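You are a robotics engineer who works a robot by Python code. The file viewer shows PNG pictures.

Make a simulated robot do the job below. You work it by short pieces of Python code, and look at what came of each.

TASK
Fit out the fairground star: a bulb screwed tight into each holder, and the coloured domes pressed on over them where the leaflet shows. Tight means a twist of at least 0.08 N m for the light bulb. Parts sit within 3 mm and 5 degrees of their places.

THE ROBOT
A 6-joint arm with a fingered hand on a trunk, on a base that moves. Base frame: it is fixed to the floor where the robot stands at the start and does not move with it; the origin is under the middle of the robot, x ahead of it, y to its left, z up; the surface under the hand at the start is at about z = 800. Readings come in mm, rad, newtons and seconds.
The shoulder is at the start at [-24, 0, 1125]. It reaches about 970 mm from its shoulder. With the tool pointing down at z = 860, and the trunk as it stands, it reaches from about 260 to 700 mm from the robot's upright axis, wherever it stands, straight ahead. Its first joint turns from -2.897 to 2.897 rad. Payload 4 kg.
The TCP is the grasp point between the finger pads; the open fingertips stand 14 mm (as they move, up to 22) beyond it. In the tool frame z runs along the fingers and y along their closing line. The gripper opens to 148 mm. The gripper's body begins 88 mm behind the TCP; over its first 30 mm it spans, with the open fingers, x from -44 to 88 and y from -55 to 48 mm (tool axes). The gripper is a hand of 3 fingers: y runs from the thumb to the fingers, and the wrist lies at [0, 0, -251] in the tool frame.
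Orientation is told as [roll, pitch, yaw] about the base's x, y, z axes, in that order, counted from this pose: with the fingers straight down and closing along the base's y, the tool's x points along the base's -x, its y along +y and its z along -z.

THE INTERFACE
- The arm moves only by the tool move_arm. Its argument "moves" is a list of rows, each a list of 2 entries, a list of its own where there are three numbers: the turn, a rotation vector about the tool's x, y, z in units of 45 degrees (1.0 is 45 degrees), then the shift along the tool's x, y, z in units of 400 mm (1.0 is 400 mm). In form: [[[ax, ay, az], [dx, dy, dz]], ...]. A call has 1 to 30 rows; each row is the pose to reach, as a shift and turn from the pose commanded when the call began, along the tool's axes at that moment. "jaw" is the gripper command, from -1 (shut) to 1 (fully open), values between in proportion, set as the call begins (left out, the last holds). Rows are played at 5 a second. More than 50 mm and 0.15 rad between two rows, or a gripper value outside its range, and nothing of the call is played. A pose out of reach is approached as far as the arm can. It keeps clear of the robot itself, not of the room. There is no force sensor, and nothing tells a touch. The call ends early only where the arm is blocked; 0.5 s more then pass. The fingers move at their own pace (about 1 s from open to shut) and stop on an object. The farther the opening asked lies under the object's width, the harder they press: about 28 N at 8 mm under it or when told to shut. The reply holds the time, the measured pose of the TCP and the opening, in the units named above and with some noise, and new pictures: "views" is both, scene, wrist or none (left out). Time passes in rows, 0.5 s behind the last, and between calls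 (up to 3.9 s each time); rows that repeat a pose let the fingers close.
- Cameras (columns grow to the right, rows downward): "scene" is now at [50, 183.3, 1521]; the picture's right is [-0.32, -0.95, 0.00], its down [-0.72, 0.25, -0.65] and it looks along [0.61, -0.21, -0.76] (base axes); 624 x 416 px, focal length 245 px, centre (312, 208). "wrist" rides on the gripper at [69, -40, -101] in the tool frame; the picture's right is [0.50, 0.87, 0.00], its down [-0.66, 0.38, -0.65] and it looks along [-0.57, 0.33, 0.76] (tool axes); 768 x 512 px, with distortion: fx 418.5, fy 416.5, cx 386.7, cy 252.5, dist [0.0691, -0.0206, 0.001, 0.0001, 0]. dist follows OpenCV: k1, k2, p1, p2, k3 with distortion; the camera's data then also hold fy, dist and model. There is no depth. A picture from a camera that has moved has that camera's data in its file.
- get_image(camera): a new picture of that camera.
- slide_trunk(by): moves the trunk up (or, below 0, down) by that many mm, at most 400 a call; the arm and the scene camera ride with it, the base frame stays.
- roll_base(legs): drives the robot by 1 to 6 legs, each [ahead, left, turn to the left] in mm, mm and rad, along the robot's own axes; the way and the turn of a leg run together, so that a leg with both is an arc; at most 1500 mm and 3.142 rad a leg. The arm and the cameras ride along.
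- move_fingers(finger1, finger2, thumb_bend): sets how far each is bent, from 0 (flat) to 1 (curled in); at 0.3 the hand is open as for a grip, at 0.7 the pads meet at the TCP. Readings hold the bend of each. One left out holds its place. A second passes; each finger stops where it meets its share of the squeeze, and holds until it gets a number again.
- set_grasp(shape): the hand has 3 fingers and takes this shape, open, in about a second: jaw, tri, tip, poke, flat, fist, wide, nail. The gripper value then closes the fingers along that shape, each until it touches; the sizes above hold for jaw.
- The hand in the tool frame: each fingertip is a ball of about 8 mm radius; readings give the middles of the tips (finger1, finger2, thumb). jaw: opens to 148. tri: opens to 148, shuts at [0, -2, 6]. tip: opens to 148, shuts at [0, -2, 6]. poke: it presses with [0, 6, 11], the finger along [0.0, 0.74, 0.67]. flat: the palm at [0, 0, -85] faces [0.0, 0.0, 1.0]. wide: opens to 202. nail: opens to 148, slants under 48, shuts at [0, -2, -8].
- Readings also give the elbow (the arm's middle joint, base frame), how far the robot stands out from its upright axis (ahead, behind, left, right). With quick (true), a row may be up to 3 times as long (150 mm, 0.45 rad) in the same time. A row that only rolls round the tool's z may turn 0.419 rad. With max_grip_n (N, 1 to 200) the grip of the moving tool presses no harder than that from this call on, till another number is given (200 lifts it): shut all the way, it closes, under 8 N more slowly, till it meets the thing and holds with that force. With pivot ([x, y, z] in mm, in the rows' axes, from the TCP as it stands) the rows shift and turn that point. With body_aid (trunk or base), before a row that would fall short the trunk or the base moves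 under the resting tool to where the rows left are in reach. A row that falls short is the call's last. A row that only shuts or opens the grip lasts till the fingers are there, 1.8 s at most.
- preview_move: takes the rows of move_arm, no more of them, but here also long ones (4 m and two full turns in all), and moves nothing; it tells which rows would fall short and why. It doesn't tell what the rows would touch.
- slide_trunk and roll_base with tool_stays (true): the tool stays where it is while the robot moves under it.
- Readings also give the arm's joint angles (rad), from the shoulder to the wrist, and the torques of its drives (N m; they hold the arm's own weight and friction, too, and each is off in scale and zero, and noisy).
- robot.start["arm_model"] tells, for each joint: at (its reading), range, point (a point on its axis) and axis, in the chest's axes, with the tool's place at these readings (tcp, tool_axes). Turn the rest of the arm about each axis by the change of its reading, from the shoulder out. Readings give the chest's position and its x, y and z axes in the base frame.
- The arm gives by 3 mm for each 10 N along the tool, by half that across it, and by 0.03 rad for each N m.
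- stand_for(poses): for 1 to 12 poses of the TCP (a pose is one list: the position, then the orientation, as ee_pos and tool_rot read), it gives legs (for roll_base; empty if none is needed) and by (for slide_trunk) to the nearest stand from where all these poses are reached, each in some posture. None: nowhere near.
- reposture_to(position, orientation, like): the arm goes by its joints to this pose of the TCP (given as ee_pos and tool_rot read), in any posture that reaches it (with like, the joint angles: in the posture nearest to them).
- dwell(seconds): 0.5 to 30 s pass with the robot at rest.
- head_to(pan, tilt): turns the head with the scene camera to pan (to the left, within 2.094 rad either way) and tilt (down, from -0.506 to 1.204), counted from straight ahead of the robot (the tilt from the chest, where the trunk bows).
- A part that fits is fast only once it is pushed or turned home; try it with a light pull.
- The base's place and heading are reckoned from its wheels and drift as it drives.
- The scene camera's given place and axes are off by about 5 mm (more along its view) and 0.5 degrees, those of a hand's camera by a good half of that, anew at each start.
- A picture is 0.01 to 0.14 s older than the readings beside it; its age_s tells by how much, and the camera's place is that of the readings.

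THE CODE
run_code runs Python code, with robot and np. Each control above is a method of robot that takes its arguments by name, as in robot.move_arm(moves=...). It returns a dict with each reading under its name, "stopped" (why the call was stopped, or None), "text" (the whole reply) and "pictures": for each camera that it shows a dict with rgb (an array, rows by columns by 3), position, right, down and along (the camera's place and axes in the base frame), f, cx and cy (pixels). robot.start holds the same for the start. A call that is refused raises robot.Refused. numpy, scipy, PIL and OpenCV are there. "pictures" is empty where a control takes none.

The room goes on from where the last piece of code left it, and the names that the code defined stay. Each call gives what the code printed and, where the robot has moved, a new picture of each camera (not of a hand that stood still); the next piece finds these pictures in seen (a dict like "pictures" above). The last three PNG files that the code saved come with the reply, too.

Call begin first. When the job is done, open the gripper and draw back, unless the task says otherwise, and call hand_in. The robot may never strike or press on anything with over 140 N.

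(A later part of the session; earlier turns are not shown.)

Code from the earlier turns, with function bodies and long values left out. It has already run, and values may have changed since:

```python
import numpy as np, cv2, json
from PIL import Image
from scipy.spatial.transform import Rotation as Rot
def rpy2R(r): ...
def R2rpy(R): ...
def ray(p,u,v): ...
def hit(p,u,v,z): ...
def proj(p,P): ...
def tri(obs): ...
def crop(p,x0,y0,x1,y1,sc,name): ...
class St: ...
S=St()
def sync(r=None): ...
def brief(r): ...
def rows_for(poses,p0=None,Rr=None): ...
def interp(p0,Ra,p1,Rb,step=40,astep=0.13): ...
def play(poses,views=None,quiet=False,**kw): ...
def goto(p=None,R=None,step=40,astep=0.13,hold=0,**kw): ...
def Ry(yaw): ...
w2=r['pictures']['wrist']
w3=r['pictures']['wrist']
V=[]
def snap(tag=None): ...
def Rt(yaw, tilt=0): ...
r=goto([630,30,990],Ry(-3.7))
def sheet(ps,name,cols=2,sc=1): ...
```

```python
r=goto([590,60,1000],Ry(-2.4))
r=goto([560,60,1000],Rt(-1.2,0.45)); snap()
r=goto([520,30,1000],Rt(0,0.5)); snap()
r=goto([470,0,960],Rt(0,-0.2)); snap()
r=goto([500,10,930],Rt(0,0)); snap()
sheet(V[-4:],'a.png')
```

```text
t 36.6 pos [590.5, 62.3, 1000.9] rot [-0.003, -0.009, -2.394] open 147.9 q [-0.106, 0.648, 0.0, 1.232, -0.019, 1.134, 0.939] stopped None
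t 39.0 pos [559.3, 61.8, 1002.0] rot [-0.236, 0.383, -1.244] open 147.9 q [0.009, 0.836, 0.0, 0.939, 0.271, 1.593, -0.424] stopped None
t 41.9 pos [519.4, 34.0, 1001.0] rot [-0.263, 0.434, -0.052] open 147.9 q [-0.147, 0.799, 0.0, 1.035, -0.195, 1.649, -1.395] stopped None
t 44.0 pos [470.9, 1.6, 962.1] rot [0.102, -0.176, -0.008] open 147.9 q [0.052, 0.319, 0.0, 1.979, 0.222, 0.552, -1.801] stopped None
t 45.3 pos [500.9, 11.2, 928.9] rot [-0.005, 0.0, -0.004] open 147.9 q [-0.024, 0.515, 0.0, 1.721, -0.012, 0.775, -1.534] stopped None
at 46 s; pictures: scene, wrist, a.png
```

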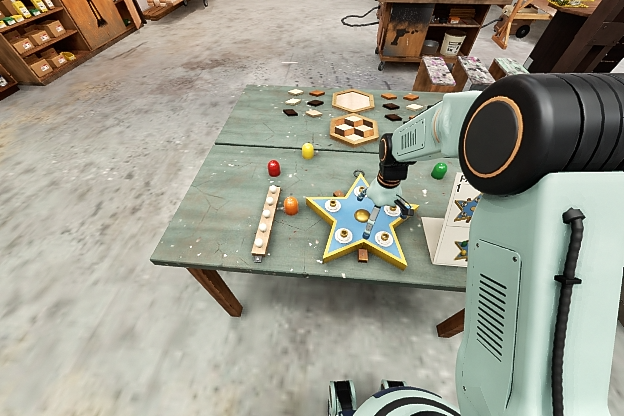

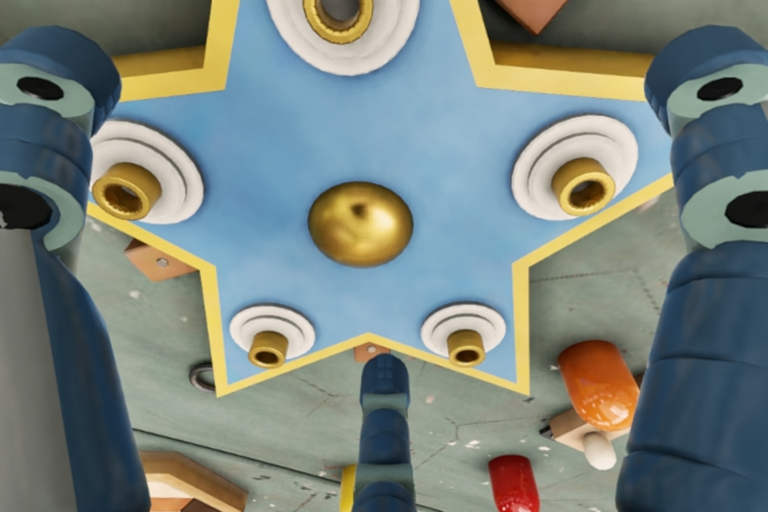

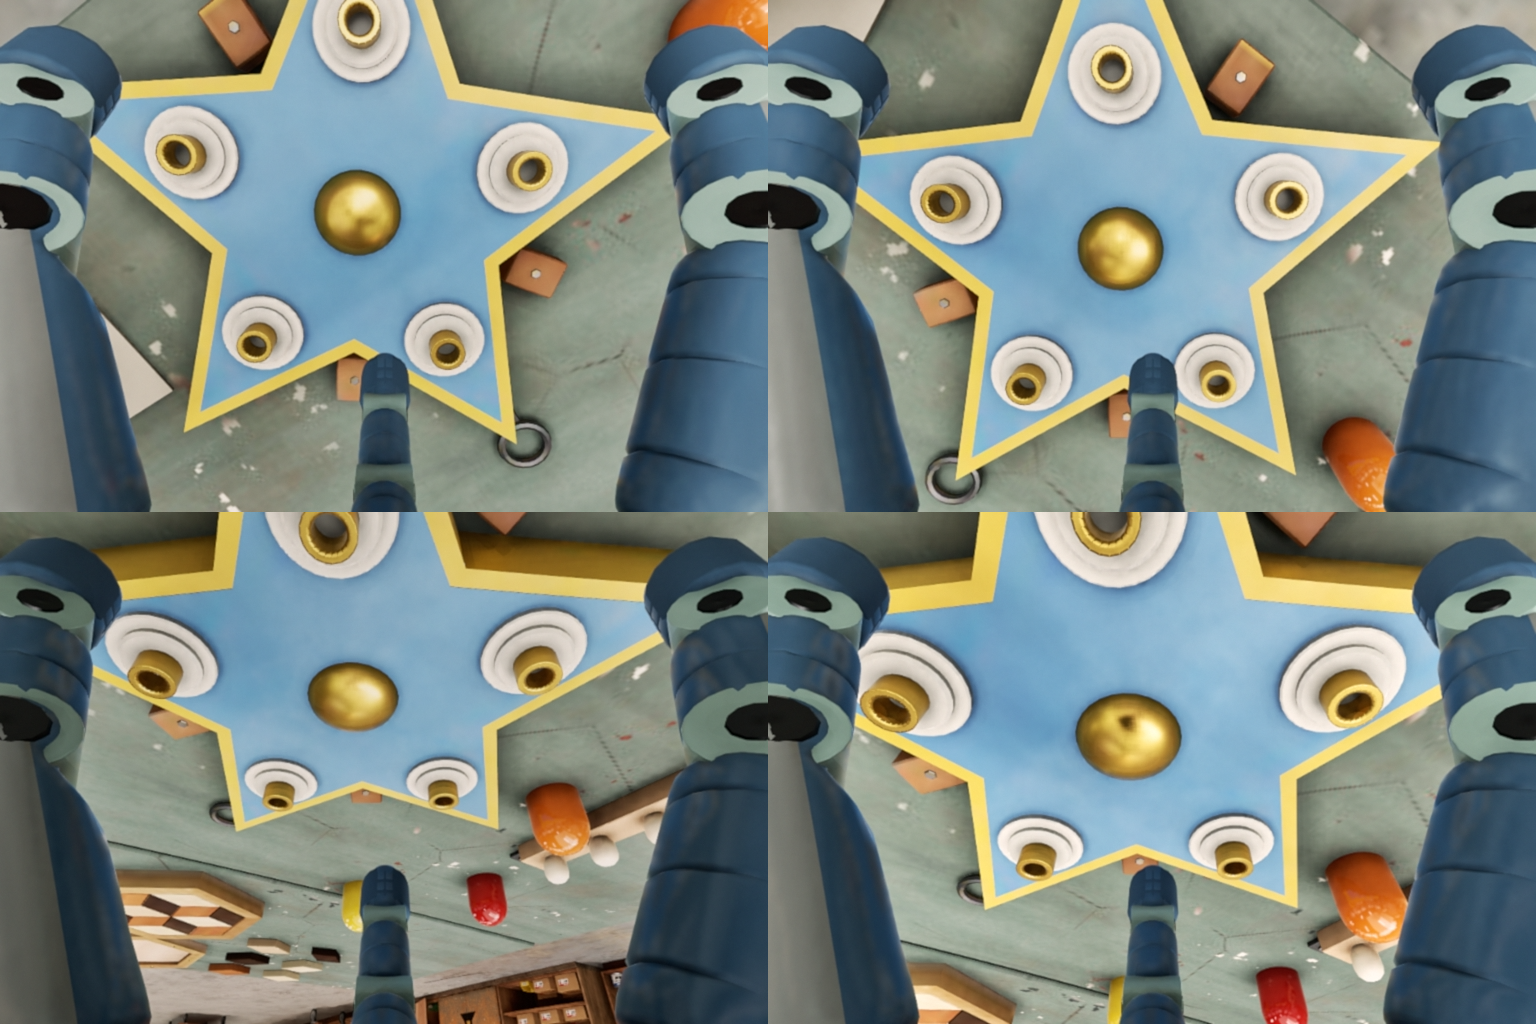

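```python
from scipy.optimize import least_squares
from scipy.ndimage import map_coordinates, gaussian_filter
a,b=V[8],V[10]
for pa,pb in [((264,136),(225,90)),((433,134),(477,87)),((482,287),(512,263)),((357,374),(369,332)),((225,292),(217,266)),((517,452),(517,383)),((200,454),(226,385))]:
    print(tri([(a,*pa),(b,*pb)]))
for p in V:
    print(p['R'].T@(p['position']-p['ee']), p['R'].T@p['along'], p['R'].T@p['right'])
```

```text
(array([528.115, -55.596, 838.409]), [array([-1. , -0.3]), array([1.6, 0.2])])
(array([470.492,  41.027, 838.55 ]), [array([-0.3,  0. ]), array([ 0.4, -0.1])])
(array([544.097, 126.159, 839.128]), [array([-1.4,  0.3]), array([ 1.8, -0.1])])
(array([648.125,  82.046, 838.871]), [array([-1.,  0.]), array([ 1.1, -0.1])])
(array([639.238, -30.671, 837.541]), [array([-0.2, -0.1]), array([ 0.2, -0. ])])
(array([643.382, 218.464, 839.395]), [array([-3.8,  0.2]), array([3.7, 0.2])])
(array([761.107,  11.157, 842.261]), [array([ 0.3, -0. ]), array([-0.3,  0. ])])
[  68.259  -38.17  -101.167] [-0.565  0.328  0.757] [ 0.5    0.866 -0.001]
[  68.72   -39.897 -102.661] [-0.568  0.328  0.755] [ 0.5    0.866 -0.   ]
[  68.949  -39.13  -101.527] [-0.567  0.327  0.756] [0.499 0.866 0.   ]
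[  68.199  -39.126 -101.437] [-0.566  0.329  0.756] [ 0.5    0.866 -0.002]
[ 68.589 -40.566 -99.263] [-0.567  0.325  0.757] [0.499 0.866 0.002]
[  68.858  -40.793 -100.666] [-0.566  0.326  0.757] [ 0.499  0.866 -0.   ]
[  67.284  -40.052 -100.153] [-0.568  0.326  0.756] [0.499 0.867 0.001]
[  68.327  -38.166 -100.572] [-0.565  0.327  0.757] [ 0.5    0.866 -0.001]
[  68.092  -38.583 -101.973] [-0.567  0.327  0.756] [0.499 0.866 0.001]
[  69.897  -38.318 -101.458] [-0.566  0.328  0.756] [ 0.5    0.866 -0.001]
[  68.843  -38.782 -101.722] [-0.566  0.326  0.757] [0.5   0.866 0.001]
at 46 s; pictures: none, as the robot has not moved
```

```python
def starpts(sp):
    cx,cy,z,th,Ro,Ri=sp
    return np.array([[cx+(Ro if k%2==0 else Ri)*np.cos(th+k*np.pi/5),cy+(Ro if k%2==0 else Ri)*np.sin(th+k*np.pi/5),z] for k in range(10)])
def camR(p): return np.stack([p['right'],p['down'],p['along']],1)
def ortho(M):
    u,_,vt=np.linalg.svd(M); return u@vt
def withpose(p,pos,Rc):
    q=dict(p); q['position']=pos; q['right'],q['down'],q['along']=Rc[:,0],Rc[:,1],Rc[:,2]; return q
def corr(p,c):
    Rc=ortho(camR(p)); return withpose(p,p['position']+Rc@c[:3],Rc@Rot.from_rotvec(np.array(c[3:6])/1000).as_matrix())
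def lin(p):
    return p['rgb'].astype(float)
def star_edges(q,sp,w=6):
    im=lin(q); ch=gaussian_filter(im[...,2]-im[...,0],0.6)
    P=starpts(sp); out=[]
    for k in range(10):
        A,B=P[k],P[(k+1)%10]
        for t in np.linspace(0.06,0.94,25):
            X=A+(B-A)*t
            if (X-q['position'])@q['along']<40: continue
            u=proj(q,[X,X+(B-A)*0.01]); d=u[1]-u[0]; d/=np.linalg.norm(d); n=np.array([-d[1],d[0]])
            if not(8<u[0,0]<760 and 8<u[0,1]<504): continue
            c=proj(q,X+0.02*(np.array(sp[:3])-X))[0]
            if (c-u[0])@n>0: n=-n
            ts=np.arange(-w-3,w+3.01,0.25); pts=u[0]+ts[:,None]*n
            v=map_coordinates(ch,[pts[:,1],pts[:,0]],order=1,mode='nearest')
            g=np.gradient(v); i=np.argmin(g[12:-12])+12
            hi,lo=v[i-11],v[i+11]
            if hi<35 or lo>-70: continue
            pin=pts[i-11].round().astype(int).clip([0,0],[767,511])
            if im[pin[1],pin[0],2]<150: continue
            m=(hi+lo)/2; j=np.where(v[i-11:i+12]<m)[0][0]+i-11
            tt=ts[j-1]+0.25*(v[j-1]-m)/(v[j-1]-v[j])
            out.append((k,*(u[0]+tt*n)))
    return np.array(out)
def undist(p,uv):
    K=np.array([[p['f'],0,p['cx']],[0,p['fy'],p['cy']],[0,0,1]])
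    xy=cv2.undistortPoints(np.array(uv,float).reshape(-1,1,2),K,np.array(p['dist'],float)).reshape(-1,2)
    return np.c_[xy,np.ones(len(xy))]
def edge_res(q,sp,E,N):
    P=(starpts(sp)-q['position'])@camR(q); k=E[:,0].astype(int)
    l=np.cross(P[k],P[(k+1)%10]); l/=np.linalg.norm(l[:,:2],axis=1)[:,None]
    return (l*N).sum(1)*q['f']
sp=np.array([566,32.5,838.7,-0.11,198,96.])
# per-view free poses first, to collect edges
Es=[];Ns=[];use=list(range(1,11))
for i in use:
    c=np.zeros(6)
    for w in (10,5,3):
        E=star_edges(corr(V[i],c),sp,w);N=undist(V[i],E[:,1:])
        c=least_squares(lambda c:np.r_[edge_res(corr(V[i],c),sp,E,N),c*0.1],c,loss='soft_l1').x
    Es.append(E);Ns.append(N);print(i,len(E),c,np.std(edge_res(corr(V[i],c),sp,E,N)))
Tn=np.mean([p['R'].T@(p['position']-p['ee']) for p in V],0); Rn=ortho(np.mean([p['R'].T@camR(p) for p in V],0))
def from_ee(p): return withpose(p,p['ee']+p['R']@Tn,p['R']@Rn)
for name,f in (('cam',lambda p:p),('ee',from_ee)):
    def res(x): return np.concatenate([edge_res(corr(f(V[i]),x[6:]),x[:6],E,N) for i,E,N in zip(use,Es,Ns)])
    o=least_squares(res,np.r_[sp,np.zeros(6)],loss='soft_l1',x_scale='jac')
    print(name,o.x,np.std(o.fun))
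```

```text
1 63 [  6.883  -1.601  10.315 -11.144 -21.238   4.813] 0.24318896583931313
2 193 [  3.152   0.136   1.98    0.745 -10.892  14.5  ] 0.43970881060768285
3 135 [  0.922   2.197   2.131   5.149 -10.513  14.945] 0.3696164410293317
4 197 [  5.904   1.378   1.297   0.848 -10.373  15.59 ] 0.454205427135524
5 189 [  5.175  -0.045   0.576   1.035 -11.895  13.55 ] 0.44588747755748437
6 176 [  4.128  -0.995  -0.759   2.358 -10.096  14.201] 0.42723545257105855
7 201 [ 2.714  2.275  1.34   4.046 -6.969 16.387] 0.46051525093315526
8 213 [ 0.831  1.418  2.081  3.531 -4.402 17.296] 0.4585095113150256
9 149 [  3.132   1.013   2.139  -0.717 -14.289  11.117] 0.455369985409224
10 142 [  3.401   0.913   1.729   2.911 -11.705  12.598] 0.4577061008428817
cam [564.206  33.113 838.268  -0.098 195.756  93.258   1.87   -1.674   7.555  -0.661  -3.67    5.535] 0.7676923062400834
ee [564.779  31.784 840.962  -0.097 197.015  93.849   1.295   0.43    3.656   0.54   -3.341   3.803] 0.6334636838818567
at 46 s; pictures: none, as the robot has not moved
```

```python
def viewpose(p,he,e):
    # he: hand-eye correction in camera frame; e: error of TCP pose (mm world, mrad world)
    Rw=Rot.from_rotvec(e[3:]/1000).as_matrix()@p['R']; pw=p['ee']+e[:3]
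    return corr(withpose(p,pw+Rw@Tn,Rw@Rn),he)
def res(x):
    out=[]
    for j,(i,E,N) in enumerate(zip(use,Es,Ns)):
        e=x[13+6*j:19+6*j]
        out+= [(edge_res(viewpose(V[i],x[6:12],e),x[:6],E,N)-x[12])/0.4,e[:3]/0.6,e[3:]/2]
    out.append(x[6:9]/3); out.append(x[9:12]/6)
    return np.concatenate(out)
o=least_squares(res,np.r_[sp,np.zeros(7+6*len(use))],x_scale='jac')
x=o.x;print(x[:13]); cov=np.linalg.inv(o.jac.T@o.jac); print(np.sqrt(np.diag(cov))[:13])
for j,(i,E,N) in enumerate(zip(use,Es,Ns)):
    e=x[13+6*j:19+6*j]; p=V[i]
    print(i,e,np.std(edge_res(viewpose(p,x[6:12],e),x[:6],E,N)-x[12]).round(3),'cam-ee',p['position']-from_ee(p)['position'],'true-cam',viewpose(p,np.zeros(6),e)['position']-p['position'])
```

```text
[564.925  32.048 841.472  -0.092 196.96   93.965   0.487   0.573   2.866  -0.481   0.582  -0.066   0.111]
[0.228 0.235 0.942 0.002 0.703 0.33  0.37  0.59  1.035 0.768 1.453 1.844 0.134]
1 [ 0.254  0.428  0.145  0.774 -0.529  0.424] 0.058 cam-ee [-0.162 -0.664  1.517] true-cam [ 0.379  0.985 -1.438]
2 [-0.142 -0.348 -0.041  0.504 -0.109 -0.308] 0.078 cam-ee [-0.4    0.104  0.384] true-cam [ 0.235 -0.482 -0.453]
3 [-0.126  0.066  0.444  0.893  1.641 -0.417] 0.062 cam-ee [0.06  0.359 0.292] true-cam [-0.053 -0.384  0.075]
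4 [-0.105 -0.334 -1.132  0.577  0.196 -0.615] 0.076 cam-ee [-1.32  -0.181 -1.882] true-cam [ 1.271 -0.18   0.795]
5 [ 0.005  0.115 -0.245  1.418  0.26  -0.948] 0.084 cam-ee [-0.547  1.494 -0.472] true-cam [ 0.644 -1.559  0.314]
6 [ 0.156 -0.071 -0.401  0.046  0.387 -0.6  ] 0.083 cam-ee [-0.641  1.361 -0.992] true-cam [ 0.835 -1.484  0.56 ]
7 [ 0.035  0.217 -0.292  0.703  1.646  0.438] 0.062 cam-ee [ 0.826  0.379 -0.832] true-cam [-0.593 -0.26   0.587]
8 [ 0.498 -0.849  0.154 -0.758 -0.257  0.535] 0.062 cam-ee [0.723 0.807 0.377] true-cam [-0.253 -1.57  -0.22 ]
9 [-0.099  0.478  0.548  1.341 -1.087  0.958] 0.085 cam-ee [-1.39   0.895  0.168] true-cam [ 1.247 -0.61   0.224]
10 [-0.475  0.298  0.82  -1.038  0.083  1.386] 0.079 cam-ee [-0.295  0.456  0.575] true-cam [-0.118 -0.149  0.291]
at 46 s; pictures: none, as the robot has not moved
```

```python
SP=x[:6].copy(); HE=x[6:12].copy(); EB=x[12]
Q={i:viewpose(V[i],HE,x[13+6*j:19+6*j]) for j,i in enumerate(use)}
def circ(c,r,n=72): 
    t=np.linspace(0,2*np.pi,n,endpoint=False); return np.c_[c[0]+r*np.cos(t),c[1]+r*np.sin(t),np.full(n,c[2])]
def zoom(q,X,half=60,sc=6,curves=()):
    u=proj(q,X)[0]; x0,y0=int(u[0]-half),int(u[1]-half)
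    M=np.array([[sc,0,-x0*sc+(sc-1)/2],[0,sc,-y0*sc+(sc-1)/2]],float)
    im=cv2.warpAffine(q['rgb'],M,(2*half*sc,2*half*sc),flags=cv2.INTER_CUBIC)
    for C in curves:
        for a in proj(q,C):
            b=M@np.r_[a,1]; cv2.circle(im,(int(round(b[0])),int(round(b[1]))),1,(255,0,0),-1)
    return im
def holder(k,r=108,z=841.5,sp=None):
    sp=SP if sp is None else sp
    return np.array([sp[0]+r*np.cos(sp[3]+k*2*np.pi/5),sp[1]+r*np.sin(sp[3]+k*2*np.pi/5),z])
obs=[(Q[8],344,68),(Q[2],364,46)]
print(tri(obs))
obs=[(Q[8],521,200),(Q[10],587,191),(Q[3],472,225)]
print(tri(obs))
sheet([zoom(Q[10],holder(2,z=850),70,5),zoom(Q[8],holder(3,z=850),70,5),zoom(Q[9],holder(2,z=850),70,5),zoom(Q[4],holder(2,z=850),70,5)],'a.png')
```

```text
(array([468.291, -25.268, 861.594]), [array([-0.1,  0. ]), array([ 0.1, -0. ])])
(array([480.049, 107.216, 860.394]), [array([-0.7, -0.5]), array([-0.8, -1.6]), array([-0.6,  1.8])])
at 46 s; pictures: a.png
```

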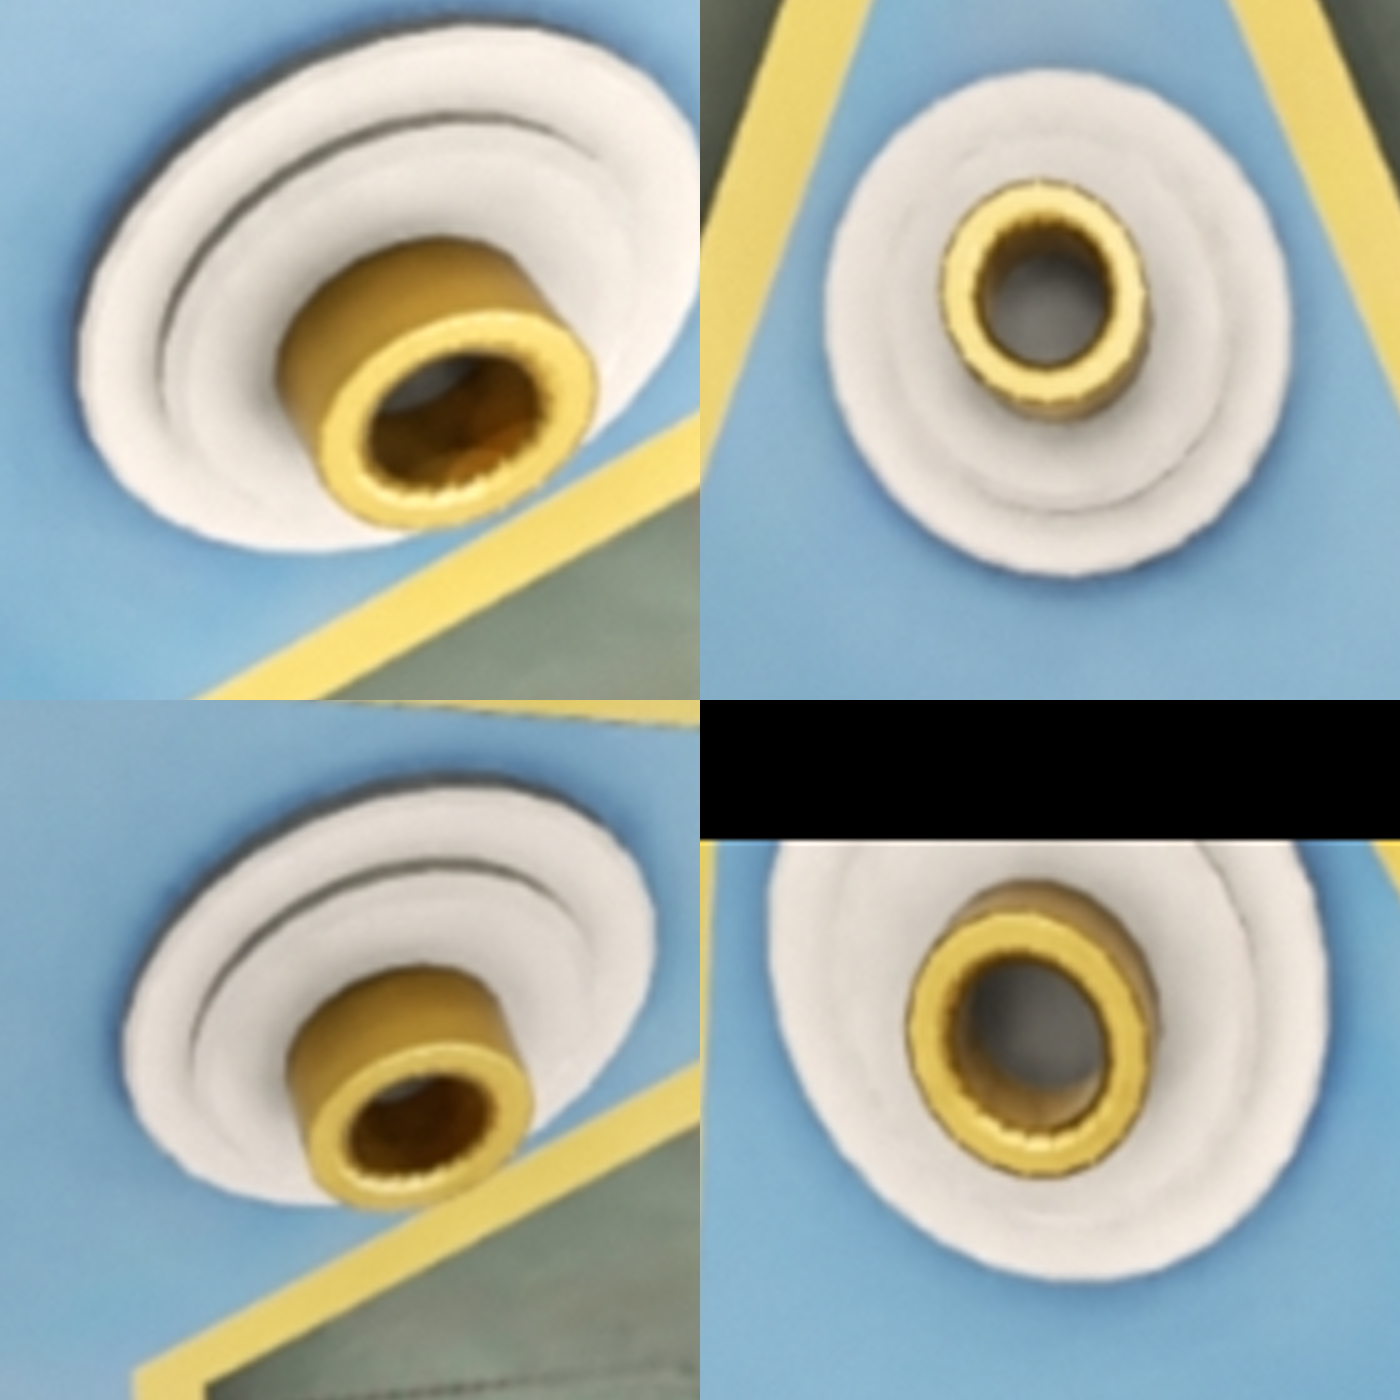

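```python
def circ_edges(q,c,r,chan,sign,w=3,n=48,minc=25):
    im=lin(q); ch=gaussian_filter(im@np.array(chan,float),0.5); out=[]
    A=proj(q,circ(c,r,n)); B=proj(q,circ(c,r+0.1,n)); 
    T=np.roll(A,-1,0)-np.roll(A,1,0)
    for a,b,t in zip(A,B,T):
        nn=np.array([-t[1],t[0]]); nn/=np.linalg.norm(nn)
        if nn@(b-a)<0: nn=-nn
        if not(6<a[0]<762 and 6<a[1]<506): continue
        ts=np.arange(-w,w+.01,0.25); pts=a+ts[:,None]*nn
        v=map_coordinates(ch,[pts[:,1],pts[:,0]],order=3,mode='nearest',prefilter=False); g=np.gradient(v)*sign*4
        i=np.argmax(g)
        if i==0 or i==len(g)-1 or g[i]<minc: continue
        d=0.5*(g[i-1]-g[i+1])/(g[i-1]-2*g[i]+g[i+1]); out.append(a+(ts[i]+0.25*d)*nn)
    return np.array(out).reshape(-1,2)
def plane_pts(q,uv,z):
    d=undist(q,uv)@camR(q).T; return q['position']+d*((z-q['position'][2])/d[:,2])[:,None]
HP={}
for k in range(5):
    c=holder(k,112.6,861.); r=11.
    for it in range(3):
        EE=[(q,circ_edges(q,c,r,[0,0,1],1,w=2.5,minc=12)) for q in Q.values()]
        EE=[(q,e) for q,e in EE if len(e)>8]
        E2=[(q,circ_edges(q,c,7.2,[0.5,0.5,0],1,w=2.5,minc=15)) for q,e in EE]
        E2=[(q,e) for q,e in E2 if len(e)>8]
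        o=least_squares(lambda y:np.concatenate([np.linalg.norm(plane_pts(q,e,y[2])[:,:2]-y[:2],axis=1)-y[3] for q,e in EE]+[np.linalg.norm(plane_pts(q,e,y[2])[:,:2]-y[:2],axis=1)-y[4] for q,e in E2]),np.r_[c,r,7.2],loss='cauchy',f_scale=0.15)
        c,r=o.x[:3],o.x[3]
    HP[k]=c; d=c[:2]-SP[:2]
    print(k,o.x,np.median(np.abs(o.fun)),np.linalg.norm(d),(np.arctan2(d[1],d[0])-SP[3]-k*2*np.pi/5+np.pi)%(2*np.pi)-np.pi)
def hc(k): 
    c=HP[k]; return [circ(c,11),circ(c,7.2),circ([c[0],c[1],844],25),circ([c[0],c[1],847],18.5),circ([c[0],c[1],847],11)]
sheet([zoom(Q[10],holder(2,112,z=850),70,5,hc(2)),zoom(Q[8],holder(3,112,z=850),70,5,hc(3)),zoom(Q[9],holder(2,112,z=850),70,5,hc(2)),zoom(Q[6],holder(4,112,z=850),70,5,hc(4))],'a.png')
```

```text
0 [676.604  21.748 860.846  12.028   6.476] 0.5084941298745225 112.15310293403526 -0.0004282972449205502
1 [609.333 135.065 860.666  12.226   7.355] 0.5798500894565137 112.18043021365234 -0.0013106921408985173
2 [480.906 105.97  864.201   8.022   7.842] 0.23633092044772486 111.9091610247848 -0.001700601163737936
3 [468.768 -25.2   863.836   8.156   7.999] 0.18111508446094327 111.90830822160898 0.00022331641131234647
4 [590.316 -77.743 859.977  11.417   7.124] 0.6614834067450586 112.68926559857455 0.004648663596425351
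at 46 s; pictures: a.png
```

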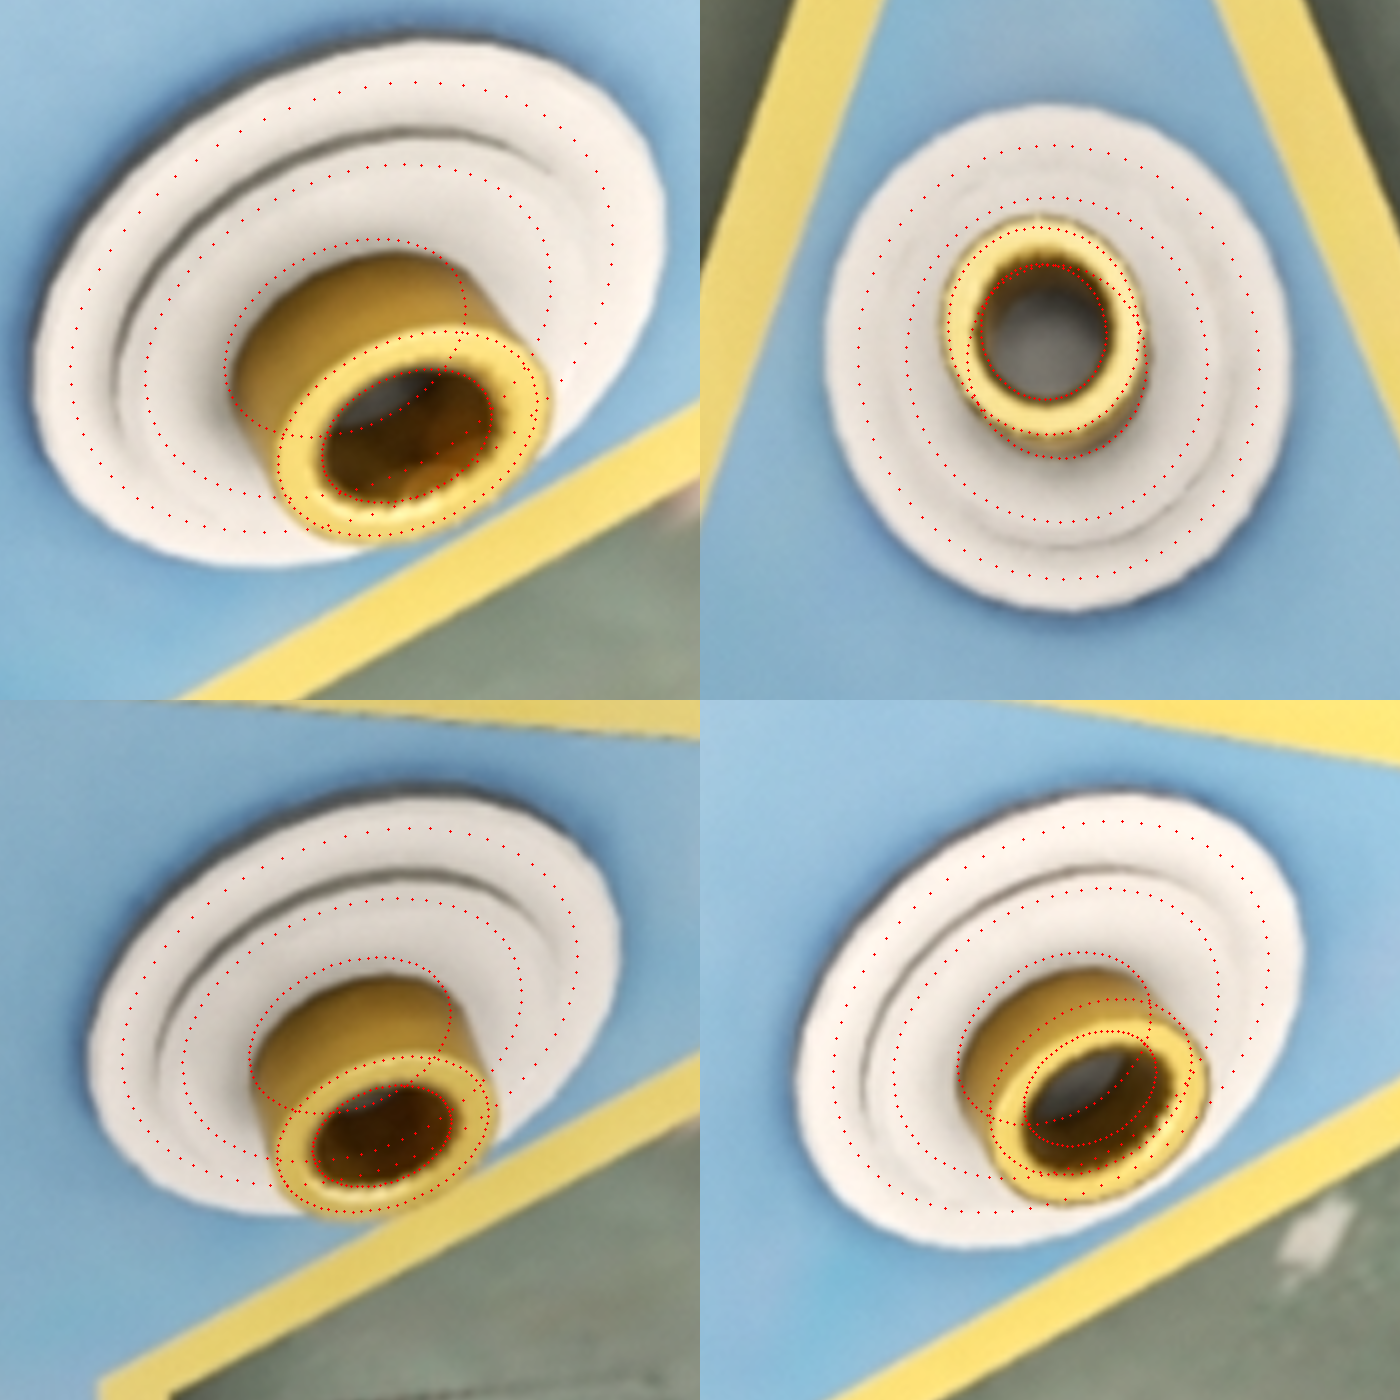

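```python
HZ=864.2
H={k:holder(k,112.0,HZ) for k in range(5)}
print(H)
def cam(p): return corr(from_ee(p),HE)
for a,b in [((505,103),(632,164)),((429,187),(561,223)),((371,251),(503,269)),((326,302),(456,307)),((288,343),(416,341))]:
    print(tri([(cam(V[0]),*a),(Q[1],*b)]))
poses=[[*H[k][:2],890,0,0,0] for k in range(5)]+[[451,377,845,0,0,0],[684,355,845,0,0,0],[684,355,950,0,0,0]]
try: print(robot.stand_for(poses=poses)['text'])
except Exception as e: print(e)
for P in ([933,225,830],[819,366,830],[839,-519,830],[796,-321,830]):
    print(P,robot.stand_for(poses=[P+[0,0,0]])['text'])
```

```text
{0: array([676.456,  21.81 , 864.2  ]), 1: array([609.127, 134.957, 864.2  ]), 2: array([480.712, 105.887, 864.2  ]), 3: array([468.676, -25.225, 864.2  ]), 4: array([589.653, -77.188, 864.2  ])}
(array([455.578, 380.838, 841.67 ]), [array([ 0.3, -0.6]), array([-0.3,  0.4])])
(array([514.069, 375.008, 843.195]), [array([-0.2,  0.6]), array([ 0.2, -0.5])])
(array([574.033, 370.153, 841.474]), [array([-0. ,  0.3]), array([ 0. , -0.2])])
(array([633.8  , 365.447, 840.503]), [array([ 0. , -0.5]), array([0. , 0.4])])
(array([692.991, 359.584, 841.279]), [array([-0. ,  0.3]), array([-0. , -0.3])])
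legs: [[225.0, 75.0, 0.0]]
by: 0.0
[933, 225, 830] legs: [[375.0, 225.0, 0.0]]
by: -200.0
[819, 366, 830] legs: [[300.0, 225.0, 0.0]]
by: -100.0
[839, -519, 830] legs: [[450.0, -900.0, 0.0]]
by: 0.0
[796, -321, 830] legs: [[300.0, -150.0, 0.0]]
by: -200.0
at 46 s; pictures: scene, wrist
```

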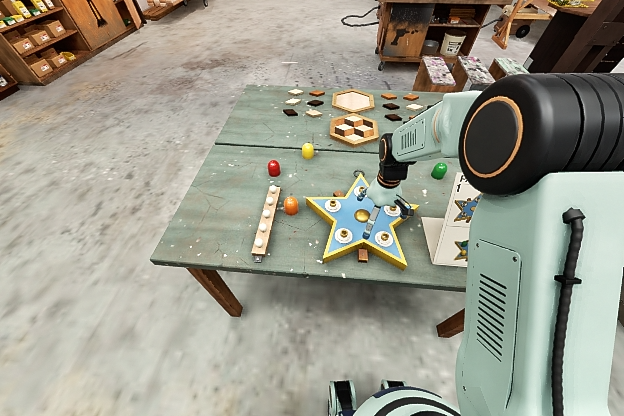

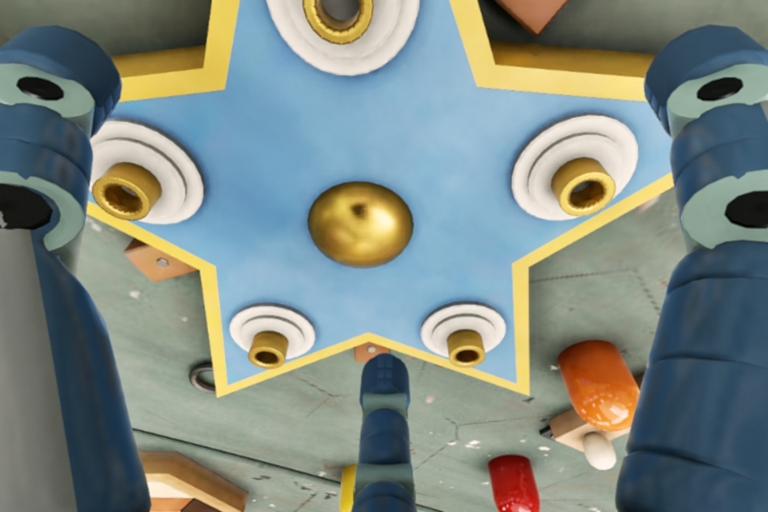

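```python
r=goto([480,60,1020],Ry(0))
r=goto([400,330,1020],Ry(-1.4))
r=goto([380,400,1020],Ry(-2.7)); a=snap()
r=goto([200,520,1020],Rt(-2.4,-0.2)); b=snap()
print(r['text'])
sheet([a,b],'a.png')
```

```text
t 46.8 pos [479.7, 62.7, 1021.7] rot [0.004, 0.001, -0.004] open 147.9 q [-0.126, 0.342, 0.0, 1.716, -0.016, 0.953, -1.433] stopped None
t 49.5 pos [398.8, 332.4, 1020.3] rot [-0.002, -0.005, -1.403] open 147.9 q [-0.695, 0.445, 0.0, 1.595, -0.103, 1.007, 0.578] stopped None
t 52.1 pos [379.6, 401.9, 1022.6] rot [-0.003, -0.002, -2.703] open 147.9 q [-0.81, 0.532, 0.0, 1.45, -0.105, 1.07, 1.99] stopped None
t 54.3 pos [196.6, 522.7, 1024.5] rot [0.1, -0.174, -2.407] open 147.9 q [-1.21, 0.707, 0.0, 1.218, -0.134, 1.372, 2.087] stopped None
clock: 54.3
ee_pos: [196.6, 522.7, 1024.5]
tool_rot: [0.1, -0.174, -2.407]
opening: 147.9
shape: jaw
bend: [0.3, 0.3, 0.3]
fingertips: [[71.0, 41.1, 6.5], [-71.1, 41.5, 5.4], [-0.3, -81.9, 5.8]]
joint angles: [-1.21, 0.707, 0.0, 1.218, -0.134, 1.372, 2.087]
joint torques: [-2.11, -22.99, 0.19, -6.69, 0.07, 0.02, 0.22]
elbow: [105.1, 255.9, 1368.2]
joints allow a turn about the tool's z of: [0.873, -5.061]
trunk travel left (down, up): [-275.0, 42.0]
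robot x, y, heading: [1.1, -2.3, 0.003]
stands out: [287.0, 278.0, 647.0, 260.0]
chest position: [-54.7, 1.4, 1130.1]
chest axes: [[0.9912, 0.0, -0.1324], [0.0, 1.0, 0.0002], [0.1324, -0.0002, 0.9912]]
head pan, tilt: [-0.002, 0.899]
at 55 s; pictures: scene, wrist, a.png
```

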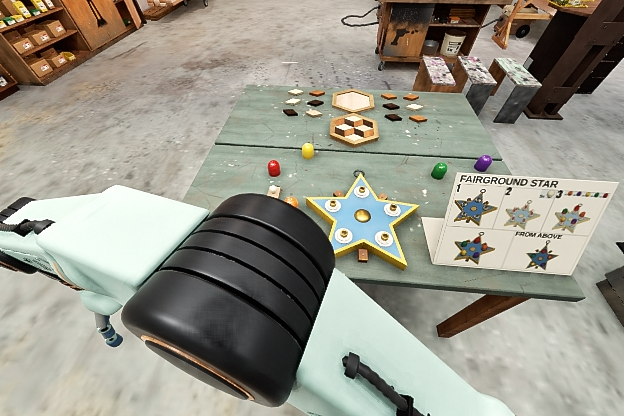

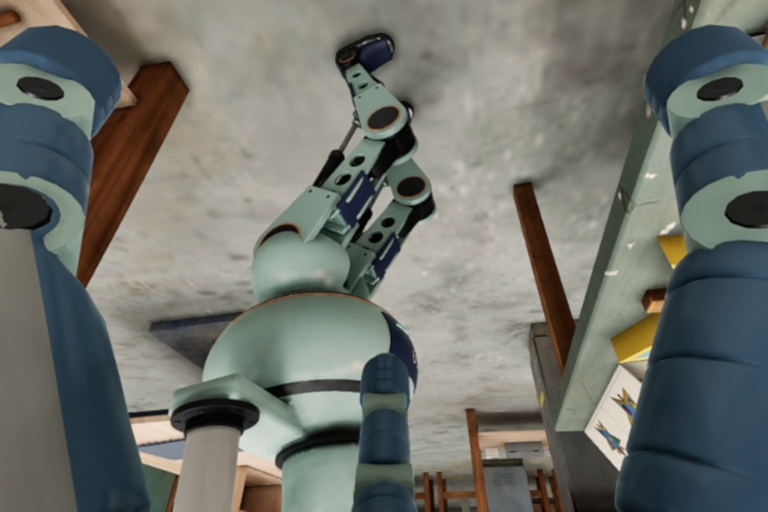

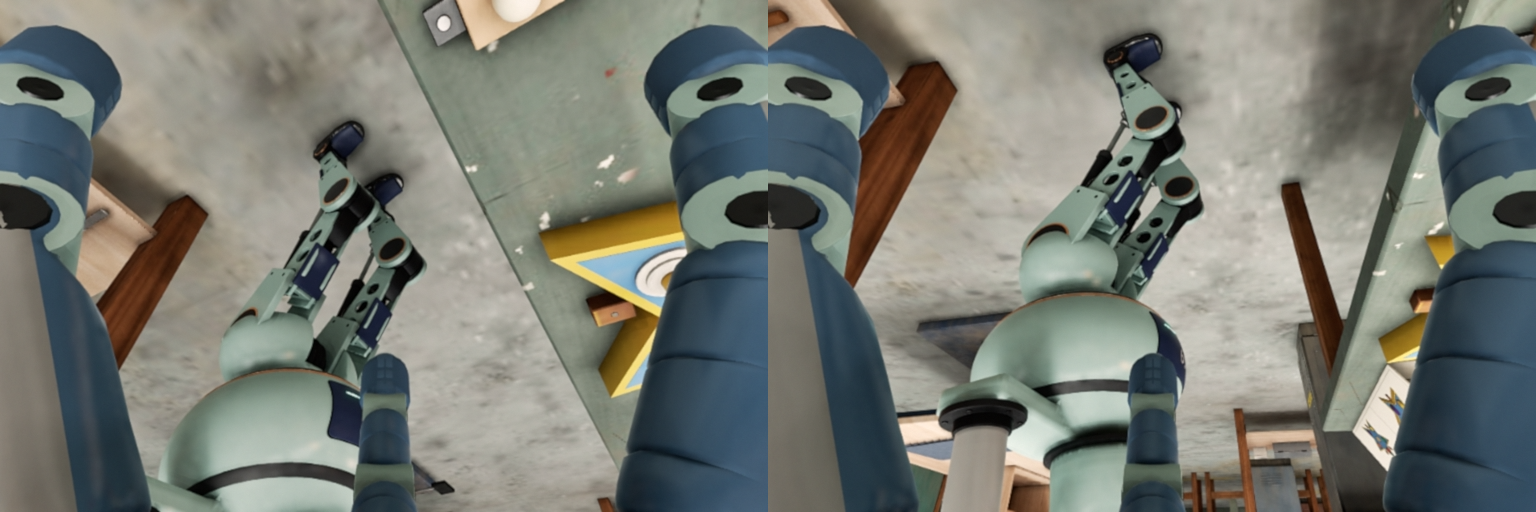

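```python
def hit_y(p,u,v,y):
    o,d=ray(p,u,v); return o+d*(y-o[1])/d[1]
cb=cam(b); ca=cam(a)
for uv in [(417,380),(412,345),(390,312),(206,365),(278,460),(436,205)]: print(uv,hit_y(cb,*uv,0))
print(tri([(ca,395,250),(cb,411,187)]),tri([(ca,335,190),(cb,383,118)]))
print('edge',hit(ca,380,0,800),hit(ca,600,430,800))
sc3=seen['scene']
for uv in [(150,259),(585,297),(246,86),(463,92)]: print(hit(sc3,*uv,800))
for n,uv in dict(red=(274,168),yel=(307.5,151),green=(439,171),purple=(483,162)).items(): print(n,hit(sc3,*uv,830))
for n,uv in dict(tl=(456.5,173),tr=(618,181)).items(): print(n,hit(sc3,*uv,1060))
print(hit(sc3,437,336,0))
```

```text
(417, 380) [ 80.417   0.    867.528]
(412, 345) [ 74.663   0.    809.3  ]
(390, 312) [ 37.493   0.    742.235]
(206, 365) [-317.852    0.     792.541]
(278, 460) [-137.775    0.     963.484]
(436, 205) [135.207   0.    510.845]
(array([ 65.445, -83.435, 354.085]), [array([ 0. , -0.7]), array([-0.2,  0.6])]) (array([ 66.892, 141.201, 381.93 ]), [array([ 0., -0.]), array([-0.,  0.])])
edge [386.765 420.226 800.   ] [ 327.993 -249.273  800.   ]
[414.379 730.938 800.   ]
[ 292.007 -584.825  800.   ]
[1592.945  618.785  800.   ]
[1515.265 -700.87   800.   ]
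red [811.07  366.214 830.   ]
yel [921.102 228.934 830.   ]
green [ 792.459 -309.82   830.   ]
purple [ 847.522 -513.721  830.   ]
tl [ 537.347 -180.909 1060.   ]
tr [ 506.712 -593.591 1060.   ]
[ 343.177 -490.46     0.   ]
at 55 s; pictures: none, as the robot has not moved
```

```python
r=goto([380,330,1040],Ry(-1.6))
r=goto([400,0,1040],Ry(-0.5))
r=robot.roll_base(legs=[[110,130,0]]); print(r['text']); S.last=r; sync(r)
```

```text
t 56.8 pos [378.2, 332.4, 1041.4] rot [-0.007, 0.004, -1.602] open 147.9 q [-0.717, 0.379, 0.0, 1.635, -0.094, 1.03, 0.794] stopped None
t 59.1 pos [397.8, 3.7, 1040.8] rot [-0.002, 0.006, -0.499] open 147.9 q [-0.009, 0.12, 0.0, 1.993, 0.002, 0.901, -1.065] stopped None
clock: 60.9
ee_pos: [506.9, 135.0, 1042.9]
tool_rot: [0.002, 0.004, -0.493]
opening: 147.9
shape: jaw
bend: [0.3, 0.3, 0.3]
fingertips: [[71.0, 41.1, 6.5], [-71.1, 41.5, 5.4], [-0.3, -81.9, 5.8]]
joint angles: [-0.009, 0.12, 0.0, 1.993, 0.0, 0.897, -1.063]
joint torques: [0.39, -14.45, -0.41, -6.42, 0.0, -0.12, 0.15]
elbow: [215.0, 130.8, 1475.5]
trunk travel left (down, up): [-275.0, 42.0]
robot x, y, heading: [108.8, 132.4, 0.003]
stands out: [489.0, 278.0, 333.0, 260.0]
chest position: [54.2, 128.4, 1128.2]
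chest axes: [[0.9913, 0.0052, -0.1316], [-0.0051, 1.0, 0.0009], [0.1317, -0.0002, 0.9913]]
head pan, tilt: [-0.002, 0.899]
at 61 s; pictures: scene, wrist
```

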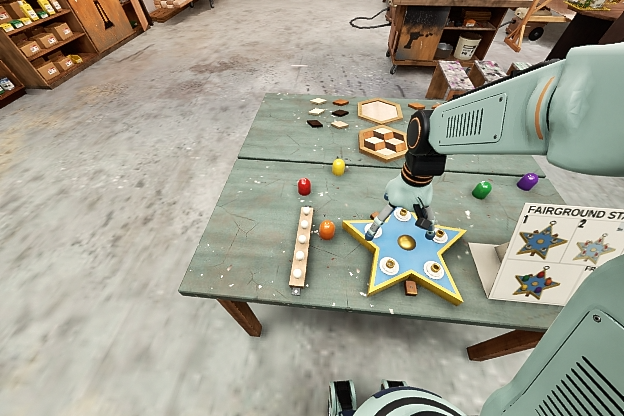

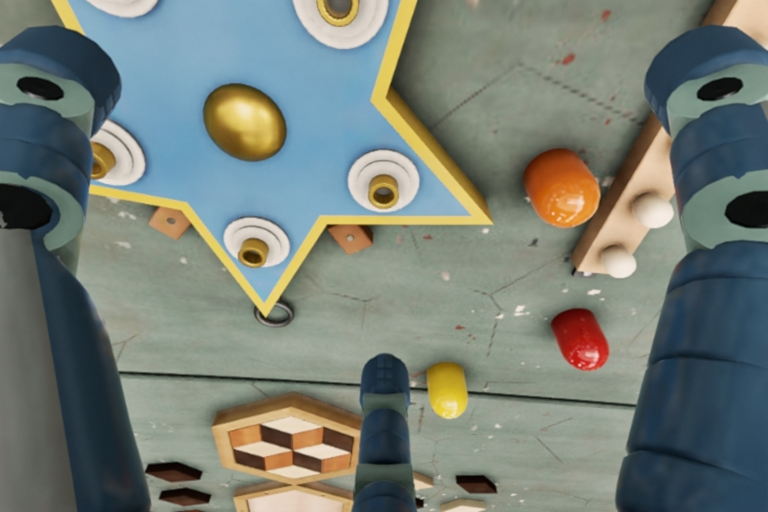

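```python
S.TR=np.eye(3); S.Tt=np.zeros(3)   # world = TR@odo+Tt
def W(r): return S.TR@np.array(r['ee_pos'],float)+S.Tt, S.TR@rpy2R(r['tool_rot'])
def sync(r=None):
    r=r or S.last; S.p,S.R=W(r)
def brief(r):
    p,R=W(r)
    print('t',r['clock'],'pos',p.round(1),'rot',R2rpy(R).round(3),'open',r['opening'],'q7',r['joint angles'][6],'tq',r['joint torques'],'stopped',r['stopped'])
def mk(r,pic=None,tag=None):
    p=dict(pic if pic is not None else r['pictures']['wrist']); p['ee'],p['R']=W(r); p['tag']=tag; p['r']={k:v for k,v in r.items() if k!='pictures'}
    return p
def snap(tag=None,dw=True):
    if dw: S.last=robot.dwell(seconds=0.5)
    p=mk(S.last,robot.get_image(camera='wrist')['pictures']['wrist'],tag); V.append(p); return p
def loc(p,ws=(14,6,3),sig=(3,3),verbose=True):
    e=np.zeros(6)
    for w in ws:
        E=star_edges(viewpose(p,HE,e),SP,w)
        if len(E)<15: print('few edges',len(E)); return None
        N=undist(p,E[:,1:])
        o=least_squares(lambda e:np.r_[(edge_res(viewpose(p,HE,e),SP,E,N)-EB)/0.3,e[:3]/sig[0],e[3:]/sig[1]],e,loss='soft_l1'); e=o.x
    if verbose: print('loc',e,'n',len(E),'edges',sorted(set(E[:,0].astype(int).tolist())),'res',(np.std(o.fun[:-6])*0.3).round(2))
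    p['e']=e; return e
def register(ps):
    es=[loc(p,sig=(20,20)) for p in ps]; ok=[(p,e) for p,e in zip(ps,es) if e is not None]
    dth=np.mean([e[5] for p,e in ok])/1000; Rz=Rot.from_rotvec([0,0,dth]).as_matrix()
    t=np.mean([p['ee']+e[:3]-Rz@p['ee'] for p,e in ok],0)
    S.TR=Rz@S.TR; S.Tt=Rz@S.Tt+t; S.p=Rz@S.p+t; S.R=Rz@S.R
    for p in ps: p['ee']=Rz@p['ee']+t; p['R']=Rz@p['R']
    print('registered',dth,S.Tt)
a=snap()
r=goto([490,20,980],Ry(0)); b=snap()
r=goto([530,100,980],Ry(-1.4)); c=snap()
register([a,b,c])
for p in (a,b,c): loc(p)
for d in ([1,0,0],[1,0,0],[-1,0,0],[-1,0,0],[0,1,0],[0,1,0],[0,-1,0],[0,0,-1],[0,0,-1],[0,0,1]):
    r=goto(S.p+d,quiet=True); print(d,S.p.round(1),(W(r)[0]-S.p).round(1),R2rpy(W(r)[1]))
```

```text
t 62.7 pos [492.2  20.  979.9] rot [-0.002 -0.001 -0.003] open 147.9 q7 -1.881 tq [1.14, -15.73, 0.12, -5.48, -0.15, -0.06, 0.18] stopped None
t 65.8 pos [531.1  98.6 977.2] rot [-0.002 -0.005 -1.399] open 147.9 q7 -0.243 tq [1.25, -17.03, -0.2, -5.66, -0.08, -0.07, 0.21] stopped None
loc [-1.128 -1.994  0.767  0.956 -0.211  1.925] n 124 edges [0, 1, 2, 3, 6, 8, 9] res 0.08
loc [-0.403 -2.029 -0.042  1.232  0.699  1.547] n 167 edges [0, 1, 2, 3, 4, 5, 6, 7, 8, 9] res 0.08
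loc [-0.318 -0.529  0.119  0.64   0.429  0.366] n 176 edges [0, 1, 2, 3, 4, 5, 6, 7, 8, 9] res 0.08
registered 0.0012794993509202216 [-0.507 -2.17   0.281]
loc [-0.433 -0.447  0.464  0.841 -0.205  0.613] n 124 edges [0, 1, 2, 3, 6, 8, 9] res 0.08
loc [ 0.129 -0.482 -0.323  1.2    0.695  0.26 ] n 167 edges [0, 1, 2, 3, 4, 5, 6, 7, 8, 9] res 0.08
loc [ 0.312  0.962 -0.168  0.622  0.402 -0.906] n 176 edges [0, 1, 2, 3, 4, 5, 6, 7, 8, 9] res 0.08
[1, 0, 0] [530.4  98.5 980.3] [ 1.6 -1.5 -3.5] [-0.002 -0.005 -1.395]
[1, 0, 0] [531.4  98.5 980.3] [ 1.3 -0.5 -0.7] [-0.002 -0.005 -1.395]
[-1, 0, 0] [530.4  98.5 980.3] [ 1.1  0.4 -0.7] [ 0.    -0.005 -1.395]
[-1, 0, 0] [529.4  98.5 980.3] [ 1.6  0.3 -2.1] [ 0.    -0.005 -1.395]
[0, 1, 0] [529.4  99.5 980.3] [ 0.9 -0.5 -0.2] [ 0.    -0.005 -1.395]
[0, 1, 0] [529.4 100.5 980.3] [-0.   0.3 -0.6] [ 0.    -0.005 -1.395]
[0, -1, 0] [529.4  99.5 980.3] [ 0.4 -0.3 -2.3] [ 0.    -0.005 -1.395]
[0, 0, -1] [529.4  99.5 979.3] [ 1.1 -0.6 -0.9] [ 0.    -0.005 -1.395]
[0, 0, -1] [529.4  99.5 978.3] [ 0.5  0.4 -1.9] [ 0.    -0.005 -1.395]
[0, 0, 1] [529.4  99.5 979.3] [ 1.1  0.7 -1.8] [ 0.    -0.005 -1.395]
at 71 s; pictures: scene, wrist
```

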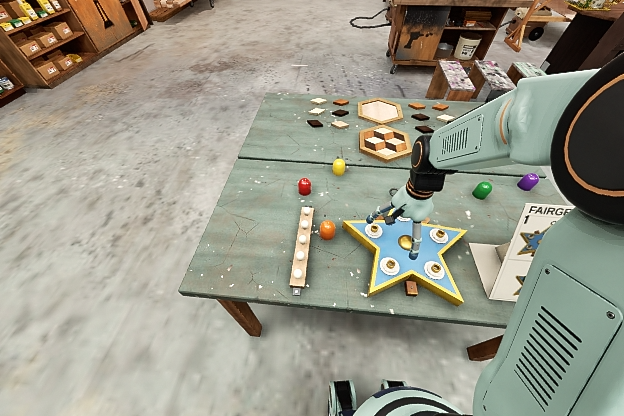

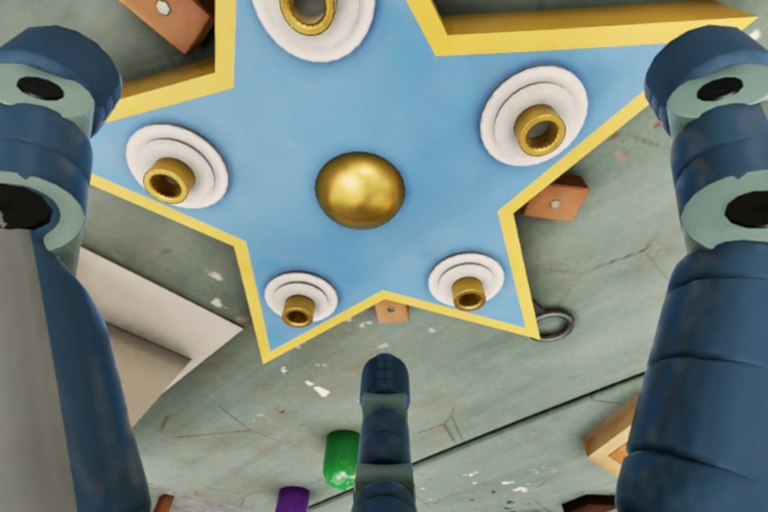

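```python
r=goto([500,300,980],Ry(-1.4))
r=goto([480,420,915],Ry(-1.4)); a=snap()
r=goto([560,370,915],Ry(-3.4)); b=snap()
r=goto([560,370,960],Ry(-1.6))
r=goto([600,370,915],Ry(0.0)); c=snap()
r=goto([430,365,900],Rt(0,-0.3)); d=snap()
BV=[a,b,c,d]
sheet(BV,'a.png')
```

```text
t 73.1 pos [503.1 301.5 978.8] rot [ 0.001 -0.003 -1.404] open 147.9 q7 0.298 tq [0.24, -17.08, 0.05, -5.68, 0.01, -0.03, 0.2] stopped None
t 74.5 pos [480.5 421.9 912.3] rot [ 0.001 -0.003 -1.404] open 147.9 q7 0.581 tq [-0.46, -20.34, -0.04, -5.55, -0.06, -0.02, 0.14] stopped None
t 78.7 pos [561.9 371.  912.1] rot [0.007 0.002 2.88 ] open 147.9 q7 2.379 tq [-0.35, -21.03, 0.04, -6.41, -0.19, -0.03, 0.08] stopped None
t 82.3 pos [560.3 371.1 959. ] rot [ 0.002 -0.004 -1.602] open 147.9 q7 0.572 tq [-0.75, -20.41, -0.02, -6.71, -0.08, 0.18, 0.25] stopped None
t 85.3 pos [602.6 370.1 912.4] rot [-0.002  0.005 -0.003] open 147.9 q7 -1.077 tq [-0.86, -23.51, 0.17, -6.51, -0.18, 0.03, 0.21] stopped None
t 88.3 pos [429.6 363.8 895.3] rot [ 0.149 -0.262 -0.022] open 147.9 q7 0.264 tq [-1.31, -15.31, 0.26, -4.59, -0.19, 0.01, 0.22] stopped None
at 89 s; pictures: scene, wrist, a.png
```

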